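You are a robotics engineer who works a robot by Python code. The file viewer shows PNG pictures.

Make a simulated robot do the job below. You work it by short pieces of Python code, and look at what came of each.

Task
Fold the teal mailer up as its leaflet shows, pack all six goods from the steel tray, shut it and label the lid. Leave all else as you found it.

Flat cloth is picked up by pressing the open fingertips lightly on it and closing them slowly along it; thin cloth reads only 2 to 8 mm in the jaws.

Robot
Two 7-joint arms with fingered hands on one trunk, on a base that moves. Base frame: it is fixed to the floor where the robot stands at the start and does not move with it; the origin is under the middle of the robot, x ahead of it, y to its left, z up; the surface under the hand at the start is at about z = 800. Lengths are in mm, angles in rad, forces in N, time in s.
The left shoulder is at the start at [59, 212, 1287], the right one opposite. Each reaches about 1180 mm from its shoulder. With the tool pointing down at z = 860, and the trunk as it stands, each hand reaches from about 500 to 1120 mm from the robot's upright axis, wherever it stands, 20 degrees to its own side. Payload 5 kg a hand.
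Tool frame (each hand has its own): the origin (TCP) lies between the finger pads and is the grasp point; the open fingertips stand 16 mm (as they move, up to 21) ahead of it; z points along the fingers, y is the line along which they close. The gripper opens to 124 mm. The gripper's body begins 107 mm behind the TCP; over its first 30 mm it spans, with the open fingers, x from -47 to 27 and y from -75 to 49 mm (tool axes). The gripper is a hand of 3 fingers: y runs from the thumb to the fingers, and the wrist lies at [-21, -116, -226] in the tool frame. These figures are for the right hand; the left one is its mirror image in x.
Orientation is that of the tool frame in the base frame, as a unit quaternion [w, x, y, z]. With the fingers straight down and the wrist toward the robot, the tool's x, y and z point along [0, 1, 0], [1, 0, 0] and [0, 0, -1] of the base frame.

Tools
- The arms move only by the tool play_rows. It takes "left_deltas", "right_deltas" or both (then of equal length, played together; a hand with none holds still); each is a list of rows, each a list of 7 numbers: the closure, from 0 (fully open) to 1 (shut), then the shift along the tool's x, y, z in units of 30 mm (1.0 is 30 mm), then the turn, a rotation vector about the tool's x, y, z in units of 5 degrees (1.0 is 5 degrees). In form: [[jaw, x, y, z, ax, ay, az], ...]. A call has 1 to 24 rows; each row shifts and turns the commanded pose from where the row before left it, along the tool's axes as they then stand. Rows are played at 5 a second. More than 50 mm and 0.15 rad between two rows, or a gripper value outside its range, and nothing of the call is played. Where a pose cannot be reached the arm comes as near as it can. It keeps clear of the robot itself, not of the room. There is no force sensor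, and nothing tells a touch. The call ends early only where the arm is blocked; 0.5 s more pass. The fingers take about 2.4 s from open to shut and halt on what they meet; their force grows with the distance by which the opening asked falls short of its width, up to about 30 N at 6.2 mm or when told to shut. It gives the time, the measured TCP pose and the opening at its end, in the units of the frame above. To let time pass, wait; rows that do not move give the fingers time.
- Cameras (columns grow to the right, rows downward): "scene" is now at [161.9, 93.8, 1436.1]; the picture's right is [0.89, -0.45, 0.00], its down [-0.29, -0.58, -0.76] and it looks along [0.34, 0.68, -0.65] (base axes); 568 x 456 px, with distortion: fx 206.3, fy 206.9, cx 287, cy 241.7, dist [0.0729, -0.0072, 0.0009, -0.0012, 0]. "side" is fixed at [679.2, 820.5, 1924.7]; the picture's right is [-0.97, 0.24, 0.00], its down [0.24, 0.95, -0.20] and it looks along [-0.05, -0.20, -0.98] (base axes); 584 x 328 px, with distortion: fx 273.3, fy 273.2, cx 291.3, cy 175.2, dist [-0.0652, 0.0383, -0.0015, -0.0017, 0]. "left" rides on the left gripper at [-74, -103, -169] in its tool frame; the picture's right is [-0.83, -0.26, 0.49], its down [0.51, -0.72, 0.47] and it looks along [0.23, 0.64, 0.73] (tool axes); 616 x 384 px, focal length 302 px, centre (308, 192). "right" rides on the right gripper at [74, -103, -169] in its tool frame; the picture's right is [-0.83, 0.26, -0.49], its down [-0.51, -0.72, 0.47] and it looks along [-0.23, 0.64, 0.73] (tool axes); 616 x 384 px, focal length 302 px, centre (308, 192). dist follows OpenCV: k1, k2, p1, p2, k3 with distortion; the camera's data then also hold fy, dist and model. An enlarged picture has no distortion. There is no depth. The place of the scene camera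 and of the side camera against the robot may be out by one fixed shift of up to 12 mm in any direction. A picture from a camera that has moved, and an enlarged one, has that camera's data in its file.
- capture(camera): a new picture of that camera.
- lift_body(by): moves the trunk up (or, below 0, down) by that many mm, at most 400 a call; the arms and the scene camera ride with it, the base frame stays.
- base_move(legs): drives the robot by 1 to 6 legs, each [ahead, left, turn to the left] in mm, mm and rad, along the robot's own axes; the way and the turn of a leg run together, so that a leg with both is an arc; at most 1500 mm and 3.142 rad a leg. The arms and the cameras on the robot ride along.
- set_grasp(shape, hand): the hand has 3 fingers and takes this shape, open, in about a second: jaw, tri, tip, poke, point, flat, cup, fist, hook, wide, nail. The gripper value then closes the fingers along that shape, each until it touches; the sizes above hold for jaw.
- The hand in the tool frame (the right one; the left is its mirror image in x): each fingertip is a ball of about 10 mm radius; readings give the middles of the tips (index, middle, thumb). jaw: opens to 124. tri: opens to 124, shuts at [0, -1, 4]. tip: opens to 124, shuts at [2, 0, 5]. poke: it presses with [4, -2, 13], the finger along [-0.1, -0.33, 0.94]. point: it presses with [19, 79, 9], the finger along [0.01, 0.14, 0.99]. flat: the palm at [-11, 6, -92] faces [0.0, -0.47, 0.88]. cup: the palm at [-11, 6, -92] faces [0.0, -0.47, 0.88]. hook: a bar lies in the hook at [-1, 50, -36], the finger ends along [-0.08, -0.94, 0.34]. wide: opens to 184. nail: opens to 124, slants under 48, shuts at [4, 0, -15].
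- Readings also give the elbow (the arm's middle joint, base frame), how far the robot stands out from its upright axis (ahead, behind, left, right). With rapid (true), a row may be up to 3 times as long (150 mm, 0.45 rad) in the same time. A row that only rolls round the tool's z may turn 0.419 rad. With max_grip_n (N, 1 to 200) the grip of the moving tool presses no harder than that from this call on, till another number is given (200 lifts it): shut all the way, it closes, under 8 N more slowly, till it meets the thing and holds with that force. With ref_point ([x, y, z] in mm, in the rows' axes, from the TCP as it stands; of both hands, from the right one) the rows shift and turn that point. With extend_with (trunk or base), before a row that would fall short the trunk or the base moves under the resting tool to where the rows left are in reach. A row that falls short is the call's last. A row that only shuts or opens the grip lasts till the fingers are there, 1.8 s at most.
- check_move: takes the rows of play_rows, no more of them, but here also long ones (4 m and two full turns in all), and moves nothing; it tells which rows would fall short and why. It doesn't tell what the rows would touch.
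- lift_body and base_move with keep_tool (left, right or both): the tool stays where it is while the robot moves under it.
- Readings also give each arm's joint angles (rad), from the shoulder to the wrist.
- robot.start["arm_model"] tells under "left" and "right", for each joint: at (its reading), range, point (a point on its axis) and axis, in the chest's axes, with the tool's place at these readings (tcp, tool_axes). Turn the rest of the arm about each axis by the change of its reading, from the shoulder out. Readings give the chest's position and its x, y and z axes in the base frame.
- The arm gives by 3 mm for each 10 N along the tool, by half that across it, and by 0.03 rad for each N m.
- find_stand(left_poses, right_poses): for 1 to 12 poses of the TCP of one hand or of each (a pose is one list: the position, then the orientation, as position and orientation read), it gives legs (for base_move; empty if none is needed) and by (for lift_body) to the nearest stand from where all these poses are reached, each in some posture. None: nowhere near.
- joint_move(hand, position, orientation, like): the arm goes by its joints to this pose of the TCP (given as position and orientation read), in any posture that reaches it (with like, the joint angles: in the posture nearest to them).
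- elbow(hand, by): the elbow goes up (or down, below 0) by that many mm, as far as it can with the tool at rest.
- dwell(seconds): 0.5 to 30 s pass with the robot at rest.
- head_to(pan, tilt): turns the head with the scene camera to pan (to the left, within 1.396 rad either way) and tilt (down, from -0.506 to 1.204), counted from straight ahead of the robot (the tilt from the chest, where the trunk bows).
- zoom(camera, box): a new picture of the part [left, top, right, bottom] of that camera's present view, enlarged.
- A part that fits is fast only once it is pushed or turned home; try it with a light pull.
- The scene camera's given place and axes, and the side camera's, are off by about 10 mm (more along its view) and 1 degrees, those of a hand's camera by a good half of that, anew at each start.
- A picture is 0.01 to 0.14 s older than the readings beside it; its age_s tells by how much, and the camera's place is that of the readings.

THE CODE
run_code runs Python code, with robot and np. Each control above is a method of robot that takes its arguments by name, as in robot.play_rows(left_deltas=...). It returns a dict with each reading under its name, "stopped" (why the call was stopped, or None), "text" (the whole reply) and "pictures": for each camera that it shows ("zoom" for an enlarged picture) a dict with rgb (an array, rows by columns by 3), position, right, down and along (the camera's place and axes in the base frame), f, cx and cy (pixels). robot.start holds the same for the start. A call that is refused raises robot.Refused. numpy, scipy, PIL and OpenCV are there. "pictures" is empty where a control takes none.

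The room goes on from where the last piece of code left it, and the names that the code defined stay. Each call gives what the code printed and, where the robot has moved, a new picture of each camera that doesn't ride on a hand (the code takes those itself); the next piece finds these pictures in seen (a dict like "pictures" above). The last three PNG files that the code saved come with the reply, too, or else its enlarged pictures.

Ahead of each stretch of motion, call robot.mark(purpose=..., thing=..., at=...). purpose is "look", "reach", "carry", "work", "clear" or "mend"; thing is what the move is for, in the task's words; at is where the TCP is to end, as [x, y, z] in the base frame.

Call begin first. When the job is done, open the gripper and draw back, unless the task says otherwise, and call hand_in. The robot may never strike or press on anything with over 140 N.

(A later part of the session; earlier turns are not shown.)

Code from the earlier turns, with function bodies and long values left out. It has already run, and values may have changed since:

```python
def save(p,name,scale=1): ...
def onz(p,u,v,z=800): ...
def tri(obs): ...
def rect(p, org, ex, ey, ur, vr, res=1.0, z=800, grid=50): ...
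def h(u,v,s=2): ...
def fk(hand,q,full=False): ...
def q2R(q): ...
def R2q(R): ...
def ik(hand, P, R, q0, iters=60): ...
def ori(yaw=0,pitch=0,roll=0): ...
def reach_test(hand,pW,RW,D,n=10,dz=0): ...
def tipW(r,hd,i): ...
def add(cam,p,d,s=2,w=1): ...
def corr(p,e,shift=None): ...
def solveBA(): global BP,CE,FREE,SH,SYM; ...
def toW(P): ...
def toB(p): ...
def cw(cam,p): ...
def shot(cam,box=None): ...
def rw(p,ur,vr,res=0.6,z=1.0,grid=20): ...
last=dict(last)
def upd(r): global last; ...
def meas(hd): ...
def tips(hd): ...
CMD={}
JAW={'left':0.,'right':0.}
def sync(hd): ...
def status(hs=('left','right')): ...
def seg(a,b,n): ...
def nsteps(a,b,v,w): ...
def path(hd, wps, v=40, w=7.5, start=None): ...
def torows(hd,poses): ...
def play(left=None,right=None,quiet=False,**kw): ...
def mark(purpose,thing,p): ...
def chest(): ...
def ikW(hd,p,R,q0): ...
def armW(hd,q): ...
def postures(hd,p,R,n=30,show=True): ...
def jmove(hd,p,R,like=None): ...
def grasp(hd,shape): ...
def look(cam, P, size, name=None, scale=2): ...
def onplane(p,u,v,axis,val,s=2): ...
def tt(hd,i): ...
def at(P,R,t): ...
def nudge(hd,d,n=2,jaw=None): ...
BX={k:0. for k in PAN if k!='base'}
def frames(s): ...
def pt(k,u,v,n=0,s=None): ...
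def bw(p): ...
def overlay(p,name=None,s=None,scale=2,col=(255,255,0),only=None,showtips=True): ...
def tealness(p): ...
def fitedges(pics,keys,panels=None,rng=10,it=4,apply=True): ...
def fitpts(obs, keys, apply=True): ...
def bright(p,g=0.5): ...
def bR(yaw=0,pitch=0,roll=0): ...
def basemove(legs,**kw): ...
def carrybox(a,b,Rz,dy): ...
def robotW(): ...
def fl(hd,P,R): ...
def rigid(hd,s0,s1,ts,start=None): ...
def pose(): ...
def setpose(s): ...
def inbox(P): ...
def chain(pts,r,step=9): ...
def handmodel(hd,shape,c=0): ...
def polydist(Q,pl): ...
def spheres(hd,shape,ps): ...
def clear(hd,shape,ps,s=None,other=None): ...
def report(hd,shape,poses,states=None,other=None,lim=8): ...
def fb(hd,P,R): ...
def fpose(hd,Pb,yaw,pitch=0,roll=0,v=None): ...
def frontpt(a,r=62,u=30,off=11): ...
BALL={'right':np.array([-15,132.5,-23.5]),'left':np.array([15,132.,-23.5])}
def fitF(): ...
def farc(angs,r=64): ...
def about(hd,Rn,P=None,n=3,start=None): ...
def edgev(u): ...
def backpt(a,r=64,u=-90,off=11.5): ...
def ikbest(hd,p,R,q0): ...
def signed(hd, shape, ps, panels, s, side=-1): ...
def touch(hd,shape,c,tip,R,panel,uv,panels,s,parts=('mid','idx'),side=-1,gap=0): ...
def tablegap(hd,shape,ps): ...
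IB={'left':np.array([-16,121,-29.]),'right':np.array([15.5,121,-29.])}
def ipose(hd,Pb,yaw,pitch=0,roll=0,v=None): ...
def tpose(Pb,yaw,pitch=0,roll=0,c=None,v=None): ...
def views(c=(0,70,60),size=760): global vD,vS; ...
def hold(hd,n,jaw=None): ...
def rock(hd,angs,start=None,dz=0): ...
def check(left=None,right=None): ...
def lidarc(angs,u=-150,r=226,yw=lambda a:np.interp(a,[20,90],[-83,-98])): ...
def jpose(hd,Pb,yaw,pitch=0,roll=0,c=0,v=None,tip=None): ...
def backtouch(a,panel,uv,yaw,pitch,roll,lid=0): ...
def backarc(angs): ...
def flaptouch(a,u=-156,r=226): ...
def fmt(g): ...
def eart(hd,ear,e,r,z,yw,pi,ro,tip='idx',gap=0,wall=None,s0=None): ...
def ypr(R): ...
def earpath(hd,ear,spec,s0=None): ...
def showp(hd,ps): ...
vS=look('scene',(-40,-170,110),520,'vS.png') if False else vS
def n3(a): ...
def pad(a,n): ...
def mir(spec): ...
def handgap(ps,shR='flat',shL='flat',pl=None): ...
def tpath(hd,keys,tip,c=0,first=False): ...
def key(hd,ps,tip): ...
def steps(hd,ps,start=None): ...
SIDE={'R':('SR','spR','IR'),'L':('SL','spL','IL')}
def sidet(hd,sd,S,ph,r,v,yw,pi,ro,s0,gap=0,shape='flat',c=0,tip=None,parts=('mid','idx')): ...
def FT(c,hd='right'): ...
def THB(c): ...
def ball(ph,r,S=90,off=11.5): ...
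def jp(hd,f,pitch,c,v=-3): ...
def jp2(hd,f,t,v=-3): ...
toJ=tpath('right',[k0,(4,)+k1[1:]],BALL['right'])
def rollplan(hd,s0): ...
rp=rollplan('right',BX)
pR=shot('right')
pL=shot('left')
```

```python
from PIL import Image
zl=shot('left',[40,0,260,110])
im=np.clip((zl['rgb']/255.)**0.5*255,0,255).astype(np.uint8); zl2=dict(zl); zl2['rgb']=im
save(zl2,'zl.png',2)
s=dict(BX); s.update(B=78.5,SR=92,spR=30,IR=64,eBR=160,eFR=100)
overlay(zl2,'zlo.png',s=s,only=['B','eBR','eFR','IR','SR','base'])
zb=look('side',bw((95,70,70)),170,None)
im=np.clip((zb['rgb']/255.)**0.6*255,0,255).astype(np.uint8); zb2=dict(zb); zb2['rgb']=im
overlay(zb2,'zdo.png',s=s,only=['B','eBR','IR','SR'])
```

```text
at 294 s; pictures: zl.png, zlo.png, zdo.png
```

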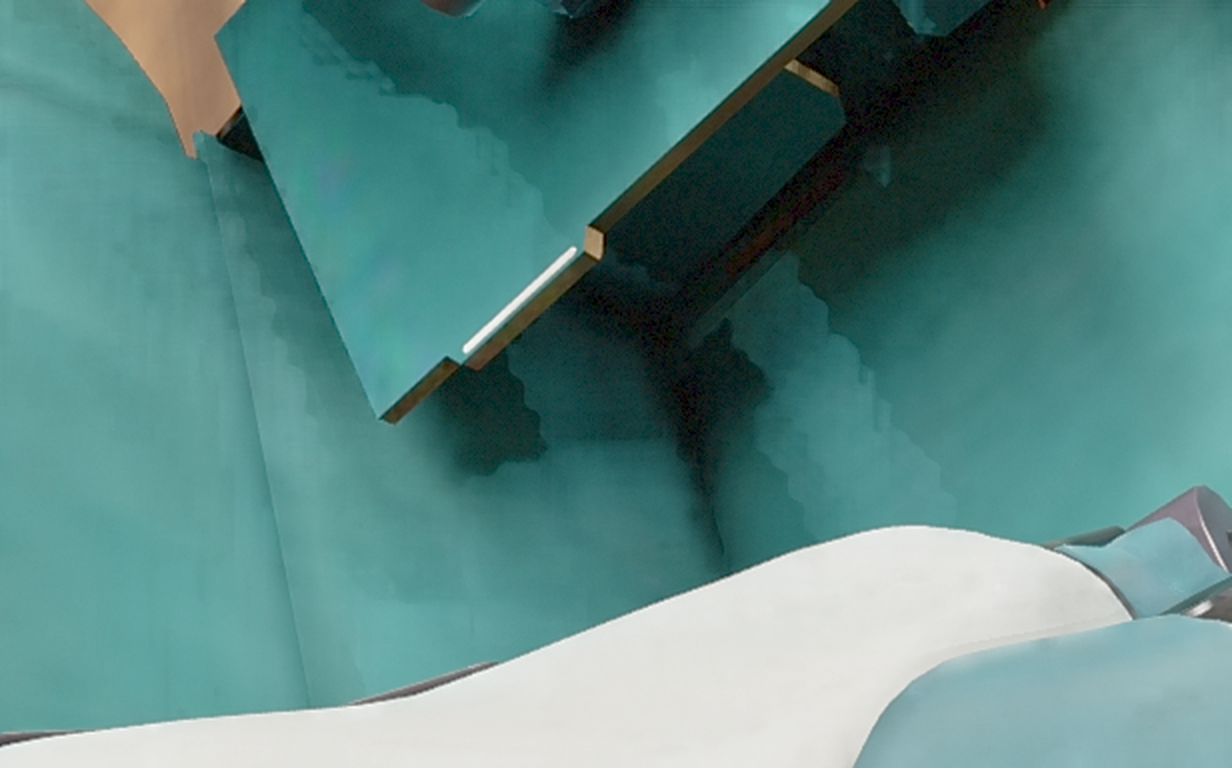

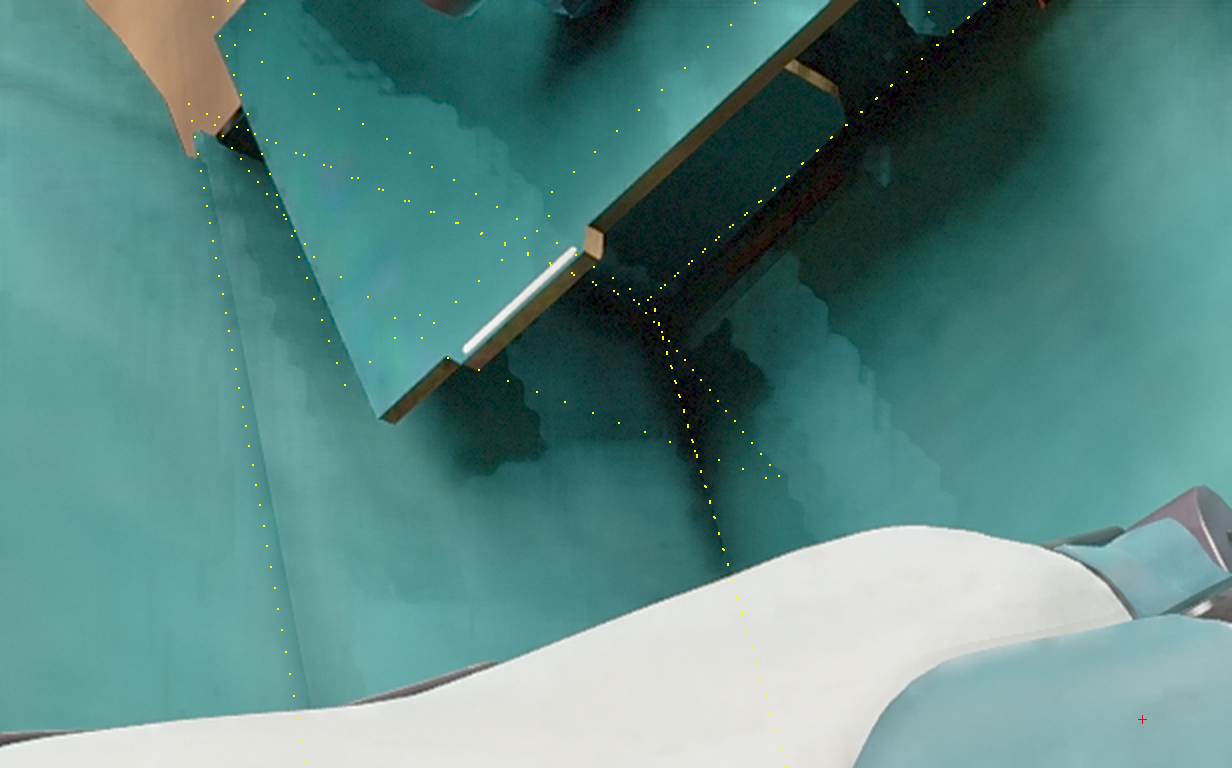

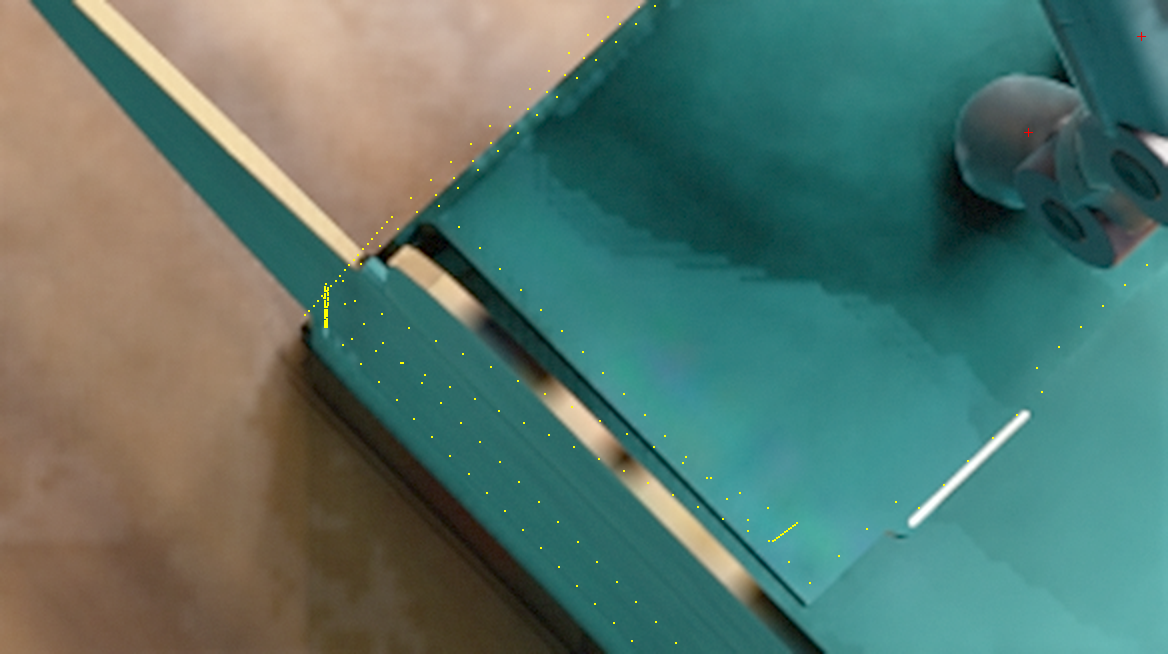

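```python
BX.update(B=78.5,F=79,SR=91,spR=30,IR=64,eBR=95,eFR=100)
def cl(hd,shape,ps,s,lim=6):
    return {k:round(v,1) for k,v in (('%s-%s'%kk if isinstance(kk,tuple) else kk,float(vv)) for kk,vv in clear(hd,shape,ps,s).items()) if v<lim}
for e in ('eBL','eFL'):
    sv=1 if e[1]=='B' else -1
    for w in (79,85,91):
        s=dict(BX); s[e[1]]=w
        print(e,w,[np.round(inbox(pt(e,u,sv*v,s=s)),1).tolist() for u,v in [(-124.5,160.5),(-178,157),(-202,144),(-202,89),(-198,84.5)]])
ease=jp2('right',np.array([69,93.]),(141.5,66))
print(np.round(inbox(ease[0]),1),ypr(ease[1]).round(1),ease[2],JAW)
kL=key('left',(CMD['left'][0],CMD['left'][1],0),BALL['left']); print(kL)
outL=tpath('left',[kL,(1,(-40,3,16),-86,-23,2),(2,(-46,12,74),-85,-12,0),(3,(-74,32,120),-83,11,0),(3,(-104,48,112),-81,30,0)],BALL['left'])
for p in outL: print(np.round(inbox(p[0]+p[1]@BALL['left']),0),cl('left','flat',p,BX,10))
print(steps('left',outL))
print(check(left=outL))
q=np.array(last['left_joint angles'])
for p in outL[::2]:
    r=ikbest('left',p[0],p[1],q); q=r[0]; print(np.round(r[0],2),round(r[1],3))
```

```text
eBL 79 [[-124.5, 96.2, 79.0], [-123.3, 43.0, 85.8], [-122.7, 17.0, 77.6], [-122.7, 6.5, 23.6], [-122.8, 9.5, 18.5]]
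eBL 85 [[-124.5, 87.9, 80.2], [-123.3, 34.3, 81.4], [-122.7, 9.3, 70.5], [-122.7, 4.5, 15.7], [-122.8, 8.1, 10.9]]
eBL 91 [[-124.5, 79.6, 80.5], [-123.3, 26.2, 76.1], [-122.7, 2.4, 62.6], [-122.7, 3.4, 7.6], [-122.8, 7.5, 3.2]]
eFL 79 [[-124.5, -96.2, 79.0], [-126.4, -43.0, 85.8], [-127.2, -17.0, 77.6], [-127.2, -6.5, 23.6], [-127.1, -9.6, 18.5]]
eFL 85 [[-124.5, -87.9, 80.2], [-126.4, -34.4, 81.4], [-127.2, -9.3, 70.5], [-127.2, -4.5, 15.7], [-127.1, -8.1, 10.9]]
eFL 91 [[-124.5, -79.6, 80.5], [-126.4, -26.2, 76.1], [-127.2, -2.5, 62.6], [-127.2, -3.4, 7.6], [-127.1, -7.5, 3.2]]
[106.4  -6.5  83.4] [88.  21.9  0. ] 0.5398824694161395 {'left': 0.0, 'right': 0.6222682905582512}
(0, (np.float64(-40.27196959275247), np.float64(2.263169440246773), np.float64(-5.000000000000002)), np.float64(-86.67429623819143), np.float64(-23.999999999999996), np.float64(1.9999999999999964), 0)
[-40.   3.  16.] {'mid-base': 0.7, 'mid-table': 2.7}
[-42.   6.  46.] {}
[-46.  12.  74.] {}
[-53.  18.  95.] {}
[-63.  25. 113.] {}
[-74.  32. 120.] {}
[-84.  38. 120.] {}
[-94.  43. 118.] {}
[-104.   48.  112.] {}
[(19, 1.2), (21, 4.5), (14, 6.8), (9, 7.3), (9, 8.2), (12, 7.7), (16, 6.8), (16, 6.4), (17, 5.9)]
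True
[ 1.08  0.82 -0.91  2.06  1.12 -1.53 -0.45] 0.0
[ 1.03  0.9  -0.79  2.07  1.3  -1.41 -0.52] 0.0
[ 0.89  0.99 -0.65  2.02  1.52 -1.16 -0.71] 0.0
[ 0.72  1.   -0.55  1.92  1.77 -0.98 -1.  ] 0.0
[ 0.59  0.93 -0.46  1.79  2.02 -0.94 -1.31] 0.0
at 294 s; pictures: scene, side
```

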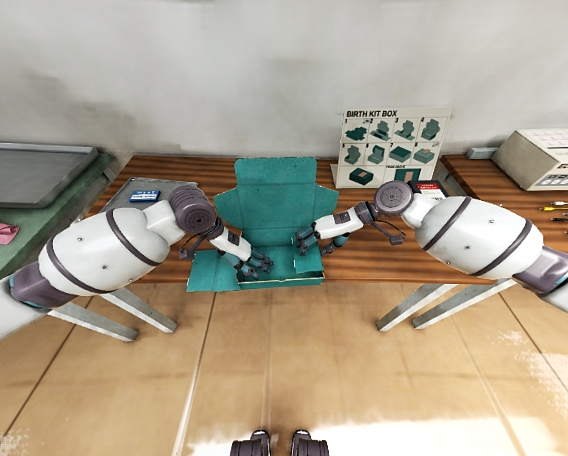

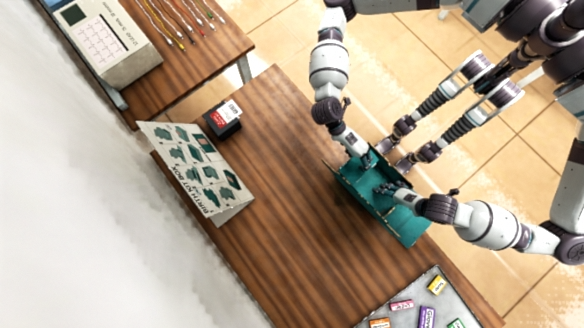

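```python
mark('mend','right inner wall of the teal mailer (ease the pressure)',ease[0])
mid=jp2('right',np.array([71,79.]),(141,58))
play(right=[mid,ease])
mark('mend','left back ear of the teal mailer (draw the back wall upright)',outL[-1][0])
play(left=outL)
status(('right',))
views((0,-200,90),460)
fitedges([vS,vD],['x','y','yaw'],rng=8,it=4)
overlay(vS,'oS.png'); overlay(vD,'oD.png')
pL=shot('left'); overlay(pL,'hL.png')
```

```text
right p [ 104.5 -250.4   84.7] ypr [87.9 22.2 -0.1] err [ 0.9 -0.3  1.3] [ 0.1  0.3 -0.1] w 57.3 jaw elb [ 547. -597.  270.] q [ 1.13  0.94 -1.    1.86  2.   -0.96 -1.16]
   tips [[67.3, -257.1, 95.2], [67.2, -232.6, 94.8], [140.8, -251.7, 65.9]] tool [[8.1, 38.2, 4.2], [-16.4, 39.0, 5.0], [0.0, -40.7, 3.7]]
left p [-203.  -217.5   26.3] ypr [-83.1  30.   -0.3] err [ 1.6 -2.1  0.7] [-0.2 -0.  -0.2] w 119.0 flat elb [-623. -611.  198.] q [ 0.57  0.92 -0.42  1.81  1.99 -0.96 -1.29]
   tips [[-114.4, -222.8, 111.7], [-104.4, -190.0, 107.5], [-166.8, -264.0, 111.1]] tool [[-16.1, 118.3, -30.2], [15.3, 128.2, -19.8], [-50.8, 68.7, -58.0]]
right p [ 103.4 -251.3   82.9] ypr [87.8 21.9  0. ] err [-0.2 -1.2 -0.5] [-0.  -0.  -0.1] w 57.6 jaw elb [ 548. -599.  272.] q [ 1.13  0.94 -1.    1.86  2.   -0.96 -1.16]
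   tips [[66.1, -258.0, 93.2], [67.0, -233.9, 93.1], [139.5, -252.4, 64.7]] tool [[8.1, 38.2, 4.2], [-16.0, 38.2, 4.3], [-0.2, -40.3, 3.4]]
fit {'x': -3.0, 'y': -239.8, 'yaw': -2.1} n [198, 83] med 0.56
at 299 s; pictures: scene, side, oS.png, oD.png, hL.png
```

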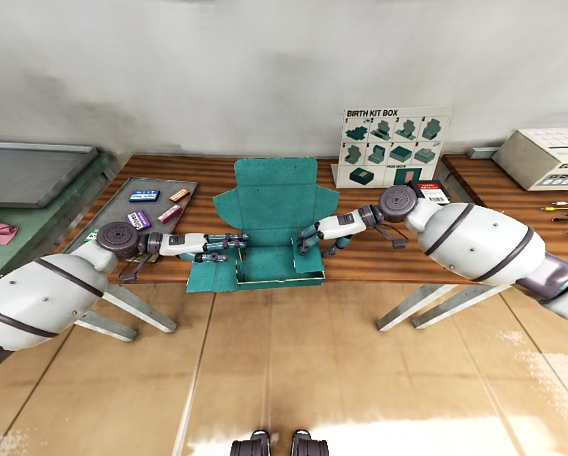

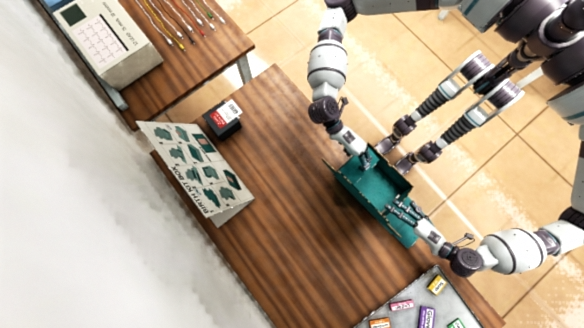

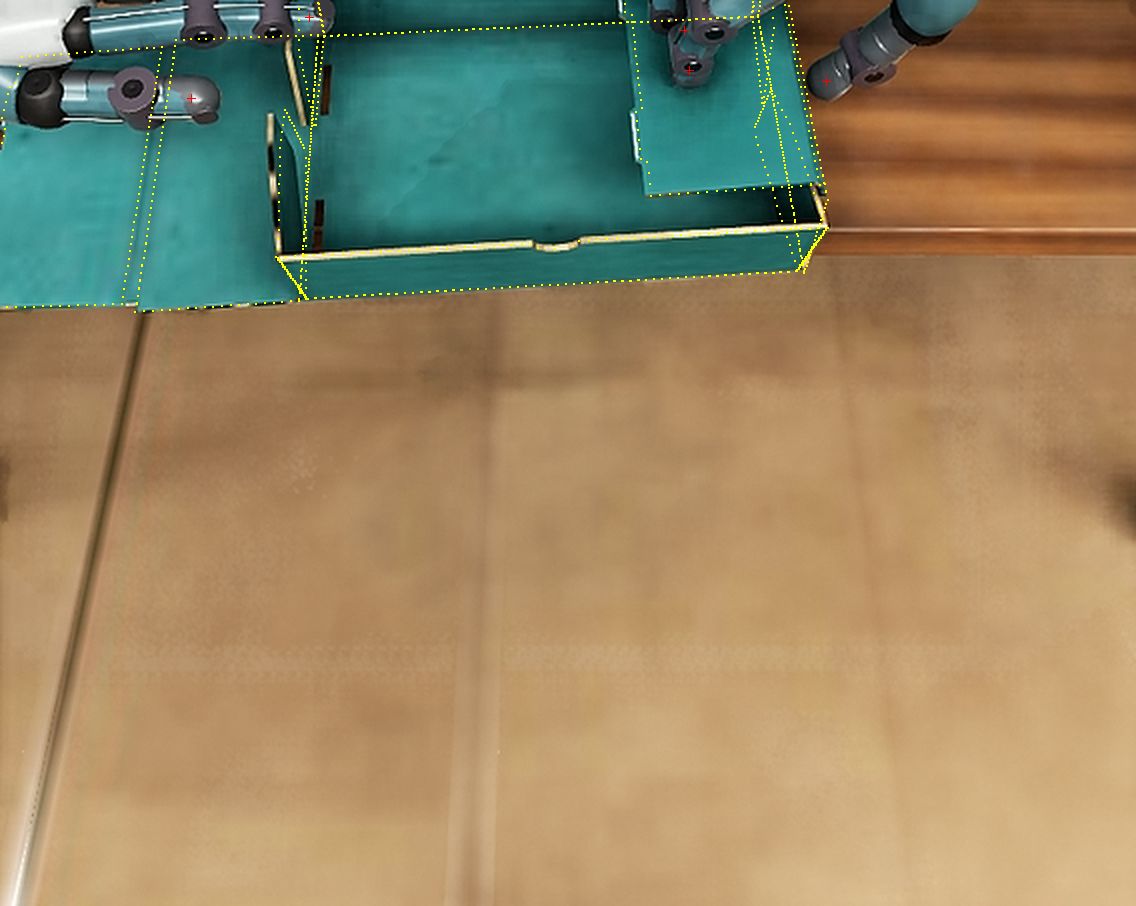

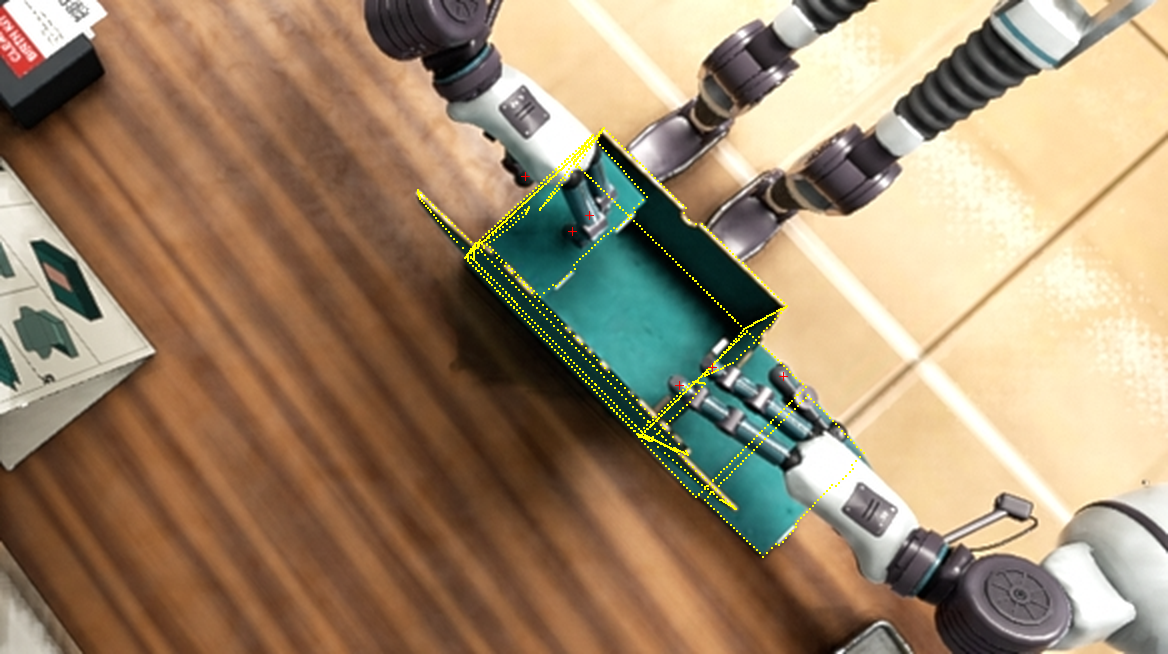

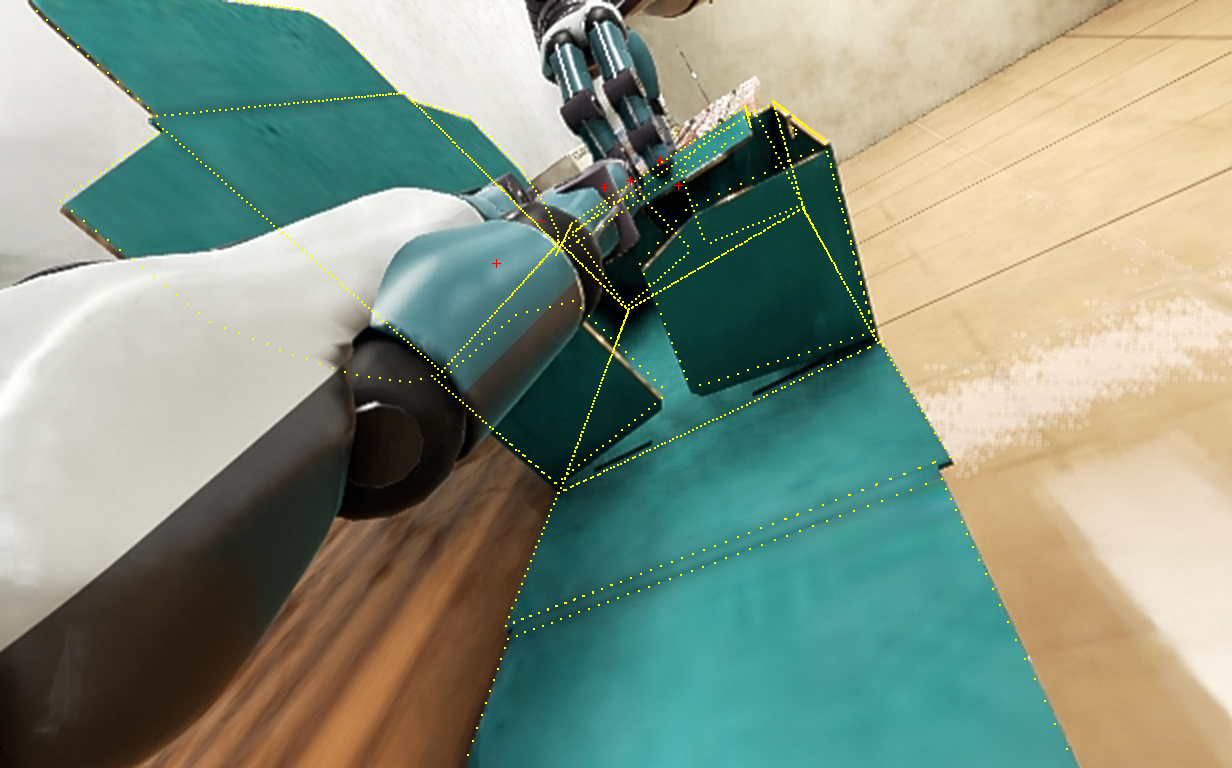

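```python
def gam(p,g=0.55):
    q=dict(p); q['rgb']=np.clip((p['rgb']/255.)**g*255,0,255).astype(np.uint8); return q
zl=look('left',bw((110,-40,65)),190); save(gam(zl,0.5),'zl.png',2)
zr=look('right',bw((122,-78,78)),70); save(gam(zr,0.6),'zr.png',2)
zs=look('scene',bw((118,-75,80)),90); save(gam(zs,0.8),'zs.png',2)
```

```text
at 299 s; pictures: zl.png, zr.png, zs.png
```

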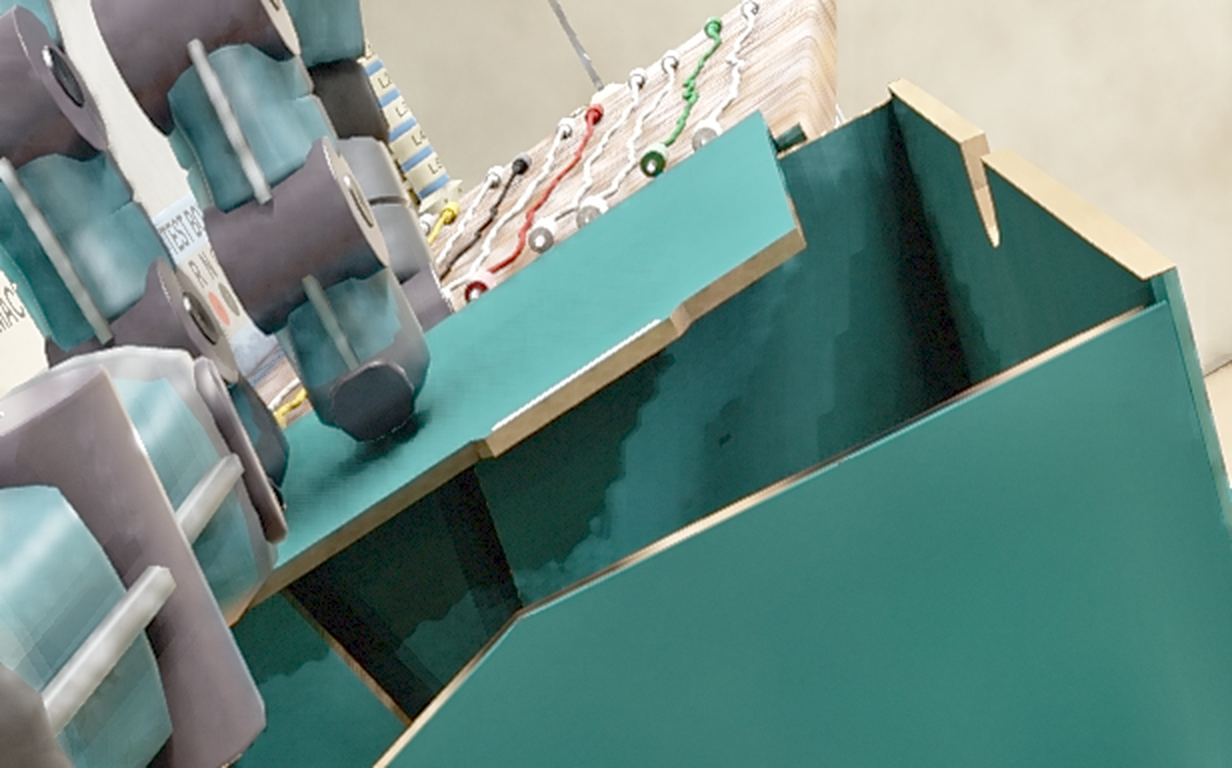

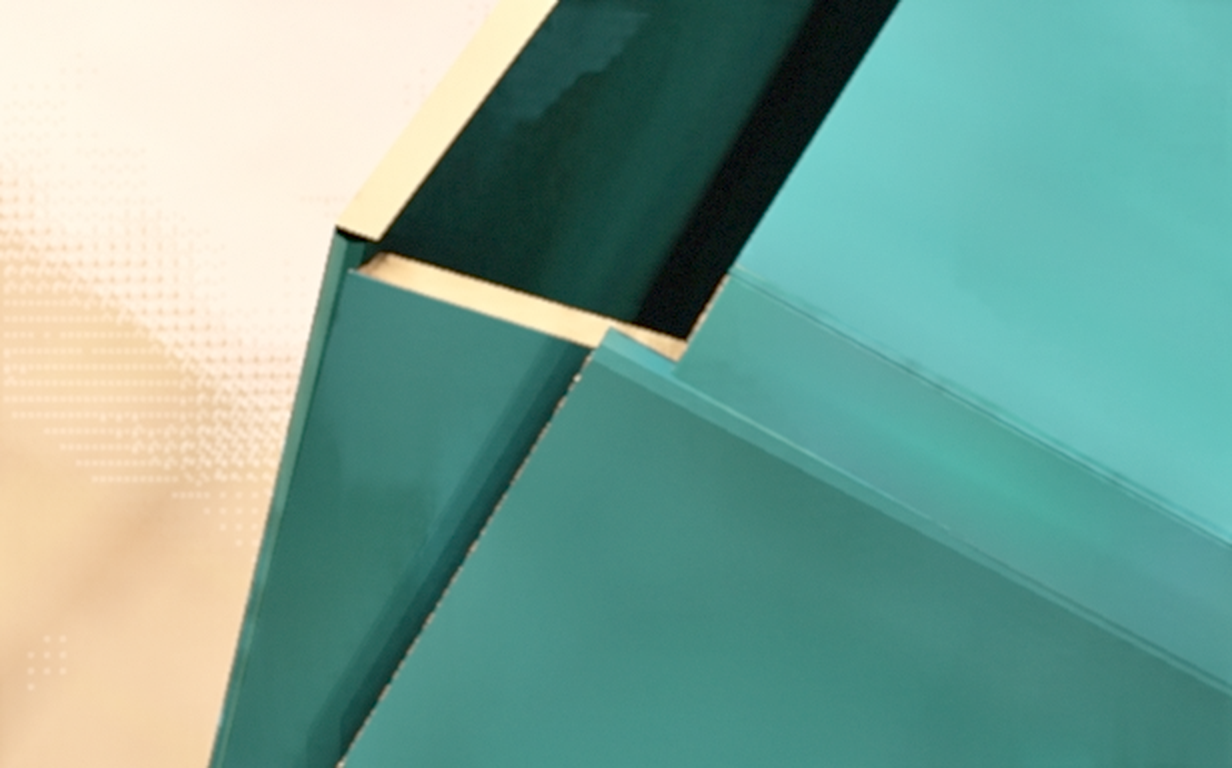

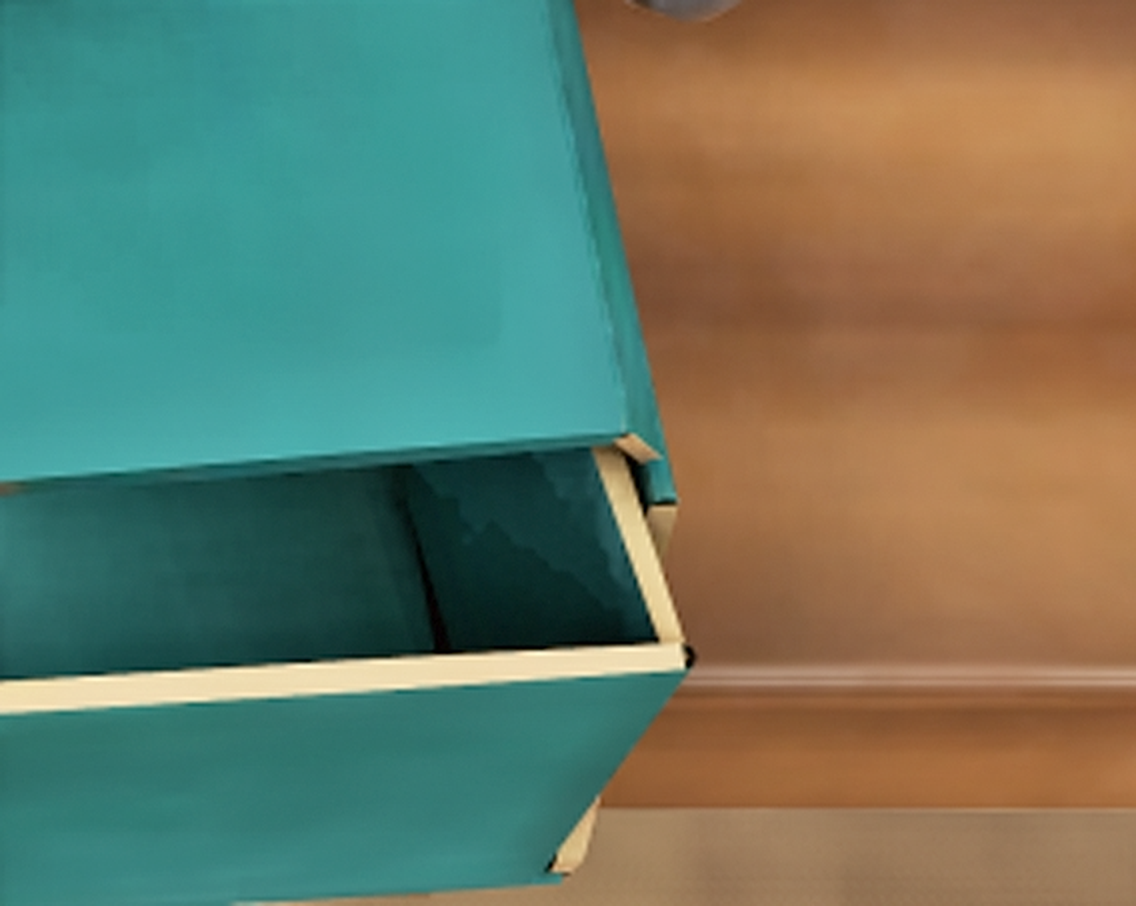

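```python
kL=key('left',(CMD['left'][0],CMD['left'][1],0),BALL['left']); print(kL)
dragB=tpath('left',[kL,(2,(-104,48,95),-81,30,-6),(1,(-104,45,89),-81,30,-7),(1,(-104,39,84),-81,30,-7),(1,(-104,33,80),-81,30,-7),(1,(-104,28,77),-81,30,-7)],BALL['left'])
play(left=dragB)
status(('right',))
views((0,-170,110),500)
BX['B']=89
fitedges([vS,vD],['x','y','yaw','B'],rng=10,it=5)
overlay(vS,'oS.png'); overlay(vD,'oD.png')
pL=shot('left'); overlay(pL,'hL.png')
```

```text
(0, (np.float64(-103.45172546866337), np.float64(47.97815608367374), np.float64(112.00000000000006)), np.float64(-80.96711790756464), np.float64(30.000000000000018), np.float64(0.0), 0)
left p [-205.2 -238.2   -7.2] ypr [-83.3  30.   -6.7] err [ 1.4 -0.   0.4] [ 0.3  0.  -0.1] w 119.0 flat elb [-613. -610.  185.] q [ 0.57  0.89 -0.45  1.73  2.03 -1.06 -1.32]
   tips [[-117.8, -240.5, 79.5], [-106.5, -206.6, 78.8], [-172.5, -278.4, 82.2]] tool [[-16.1, 118.3, -30.2], [17.0, 131.1, -25.8], [-50.8, 68.7, -58.0]]
right p [ 104.3 -250.4   83.9] ypr [87.8 21.8  0.2] err [ 0.6 -0.3  0.5] [-0.2 -0.1 -0.1] w 57.2 jaw elb [ 549. -598.  272.] q [ 1.13  0.94 -1.    1.86  1.99 -0.96 -1.16]
   tips [[67.0, -257.1, 94.2], [67.8, -233.0, 94.0], [140.4, -251.6, 65.8]] tool [[8.1, 38.2, 4.2], [-16.0, 38.2, 4.3], [-0.2, -40.3, 3.4]]
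fit {'x': -1.8, 'y': -239.5, 'yaw': -1.9, 'B': 89.6} n [210, 118] med 0.5
at 300 s; pictures: scene, side, oS.png, oD.png, hL.png
```

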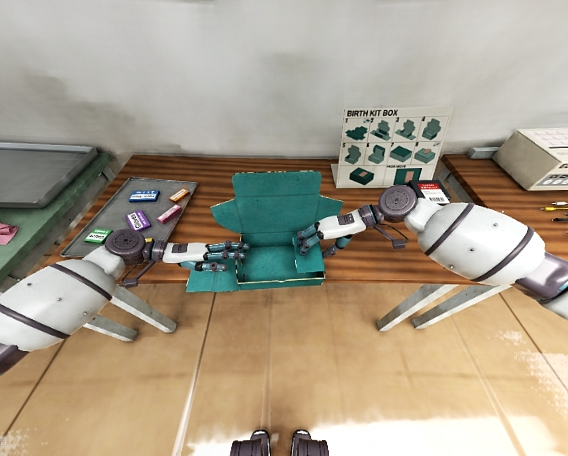

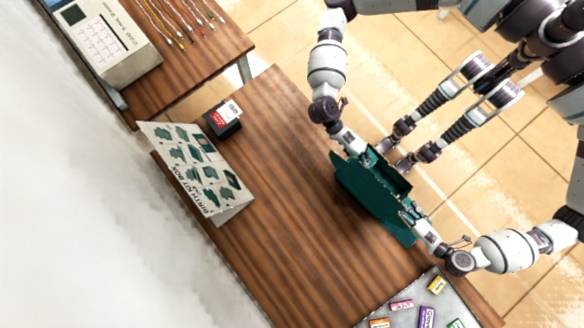

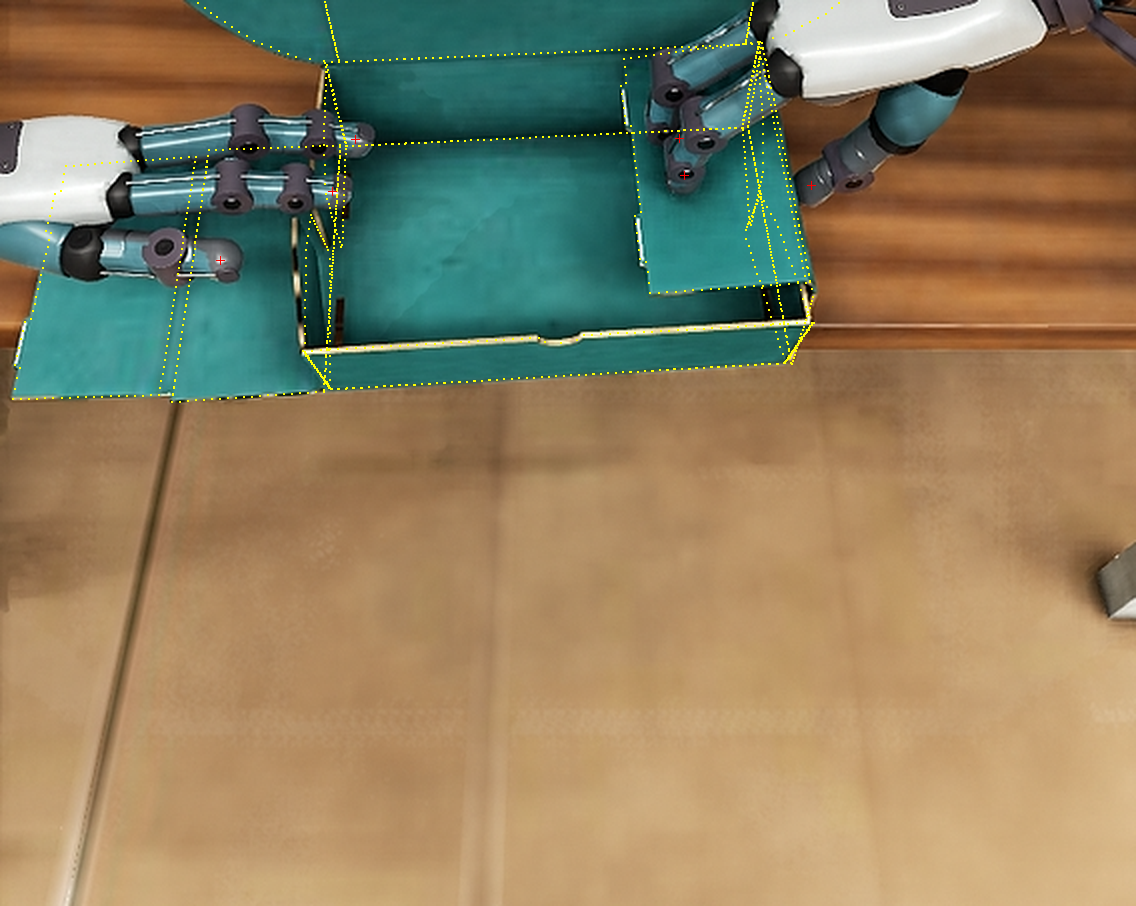

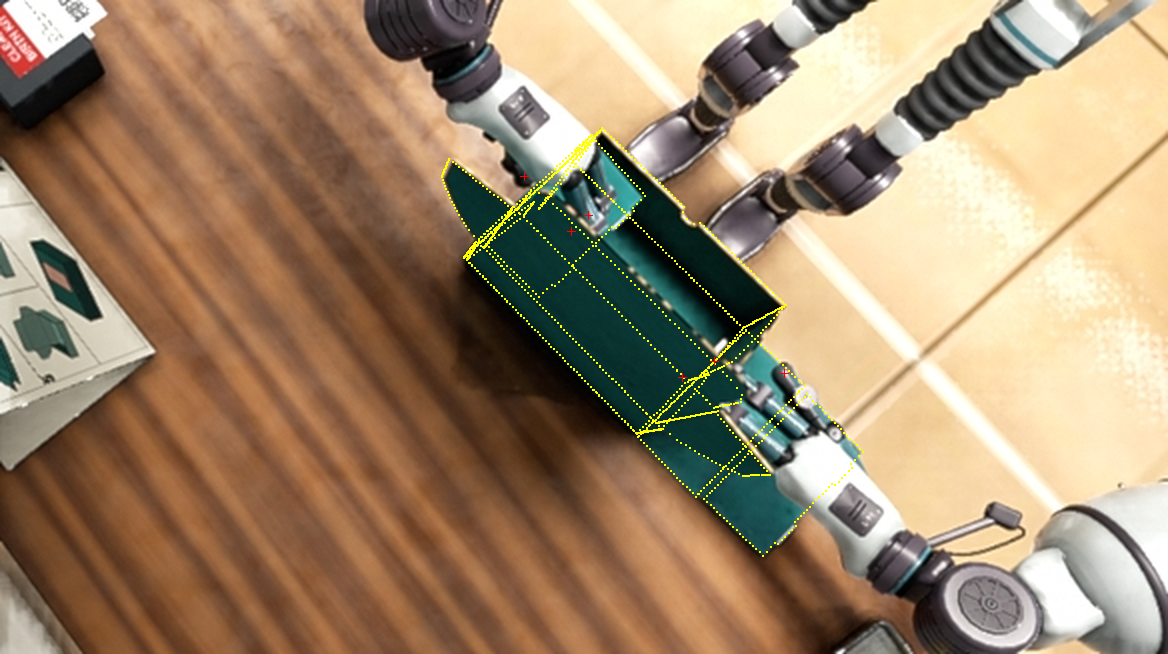

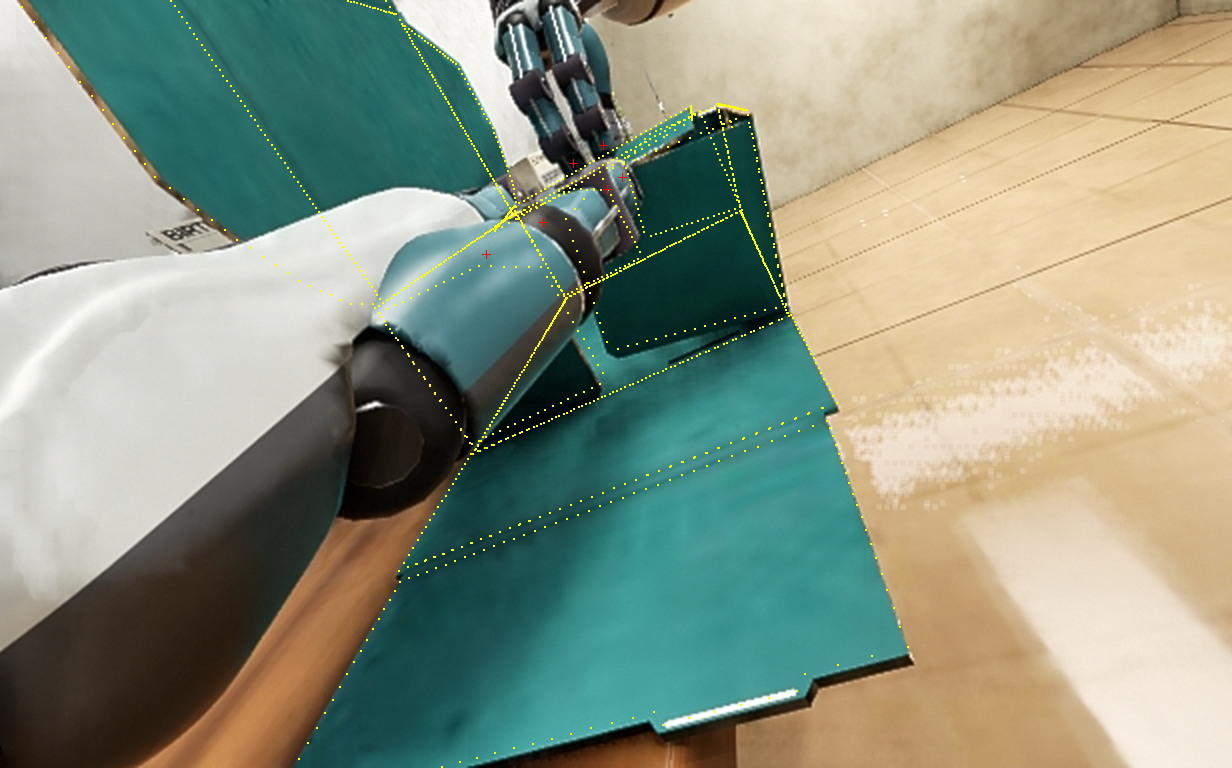

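```python
kL=key('left',(CMD['left'][0],CMD['left'][1],0),IB['left']); print(kL)
dragF=tpath('left',[kL,(1,(-114,-4,98),-81,30,-4),(1,(-113,-26,108),-82,30,0),(1,(-112,-48,104),-83,30,4),(1,(-112,-50,92),-83,30,5),(1,(-112,-47,86),-83,30,5),(1,(-112,-41,81),-83,30,5),(1,(-112,-35,77),-83,30,5),(1,(-112,-30,74),-83,30,5)],IB['left'])
s=dict(BX); s.update(B=87,eFL=84)
for p in dragF: print(np.round(inbox(p[0]+p[1]@IB['left']),0),np.round(inbox(p[0]+p[1]@BALL['left']),0),cl('left','flat',p,s,6))
mark('mend','left front ear of the teal mailer (draw the front wall upright)',dragF[-1][0])
play(left=dragF)
status(('right',))
views((0,-190,110),500)
BX.update(F=89,B=87)
fitedges([vS,vD],['x','y','yaw','B'],rng=10,it=5)
fitedges([vS],['F'],panels=['F'],rng=10,it=5)
overlay(vS,'oS.png'); overlay(vD,'oD.png')
zr=look('right',bw((122,-60,70)),130); save(gam(zr,0.6),'zr.png',2)
```

```text
(0, (np.float64(-114.49620999554101), np.float64(-4.065644581154844), np.float64(79.49943636689729)), np.float64(-81.13658563391678), np.float64(29.999999999999993), np.float64(-6.999999999999991), 0)
[-114.   -4.   98.] [-106.   28.   97.] {}
[-113.  -26.  108.] [-105.    6.  109.] {}
[-112.  -48.  104.] [-105.  -16.  107.] {}
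[-112.  -50.   92.] [-105.  -18.   95.] {'idx-eFL': -0.3}
[-112.  -47.   86.] [-105.  -15.   89.] {'mid-eFL': 1.9, 'idx-eFL': -5.8}
[-112.  -41.   81.] [-105.   -9.   84.] {'mid-eFL': -0.7, 'idx-eFL': -9.0}
[-112.  -35.   77.] [-105.   -3.   80.] {'mid-eFL': -0.0, 'idx-eFL': -9.5}
[-112.  -30.   74.] [-105.    2.   77.] {'mid-eFL': 2.7, 'mid-eBL': 3.3, 'idx-eFL': -10.0}
left p [-206.7 -256.8   -7.7] ypr [-84.9  30.7   4.9] err [ 0.3 -1.5  2.6] [-0.1 -0.7 -0. ] w 0.0 flat elb [-631. -659.  190.] q [ 0.41  0.93 -0.37  1.87  1.99 -0.87 -1.43]
   tips [[-117.6, -267.8, 81.3], [-109.4, -234.8, 79.7], [-170.2, -309.3, 73.4]] tool [[-16.1, 121.0, -33.1], [15.3, 129.7, -23.4], [-50.8, 68.7, -58.0]]
right p [ 104.4 -250.7   83.8] ypr [87.8 21.8  0.2] err [ 0.7 -0.5  0.4] [-0.2 -0.1 -0.1] w 57.9 jaw elb [ 549. -598.  272.] q [ 1.13  0.94 -1.    1.87  1.99 -0.96 -1.16]
   tips [[67.1, -257.4, 94.1], [68.2, -233.4, 93.6], [140.5, -251.9, 65.7]] tool [[8.1, 38.2, 4.2], [-15.9, 37.8, 4.5], [-0.2, -40.3, 3.4]]
fit {'x': -1.6, 'y': -239.6, 'yaw': -2.0, 'B': 90.9} n [193, 86] med 0.33
fit {'F': 87.0} n [54] med 0.27
at 302 s; pictures: scene, side, oS.png, oD.png, zr.png
```

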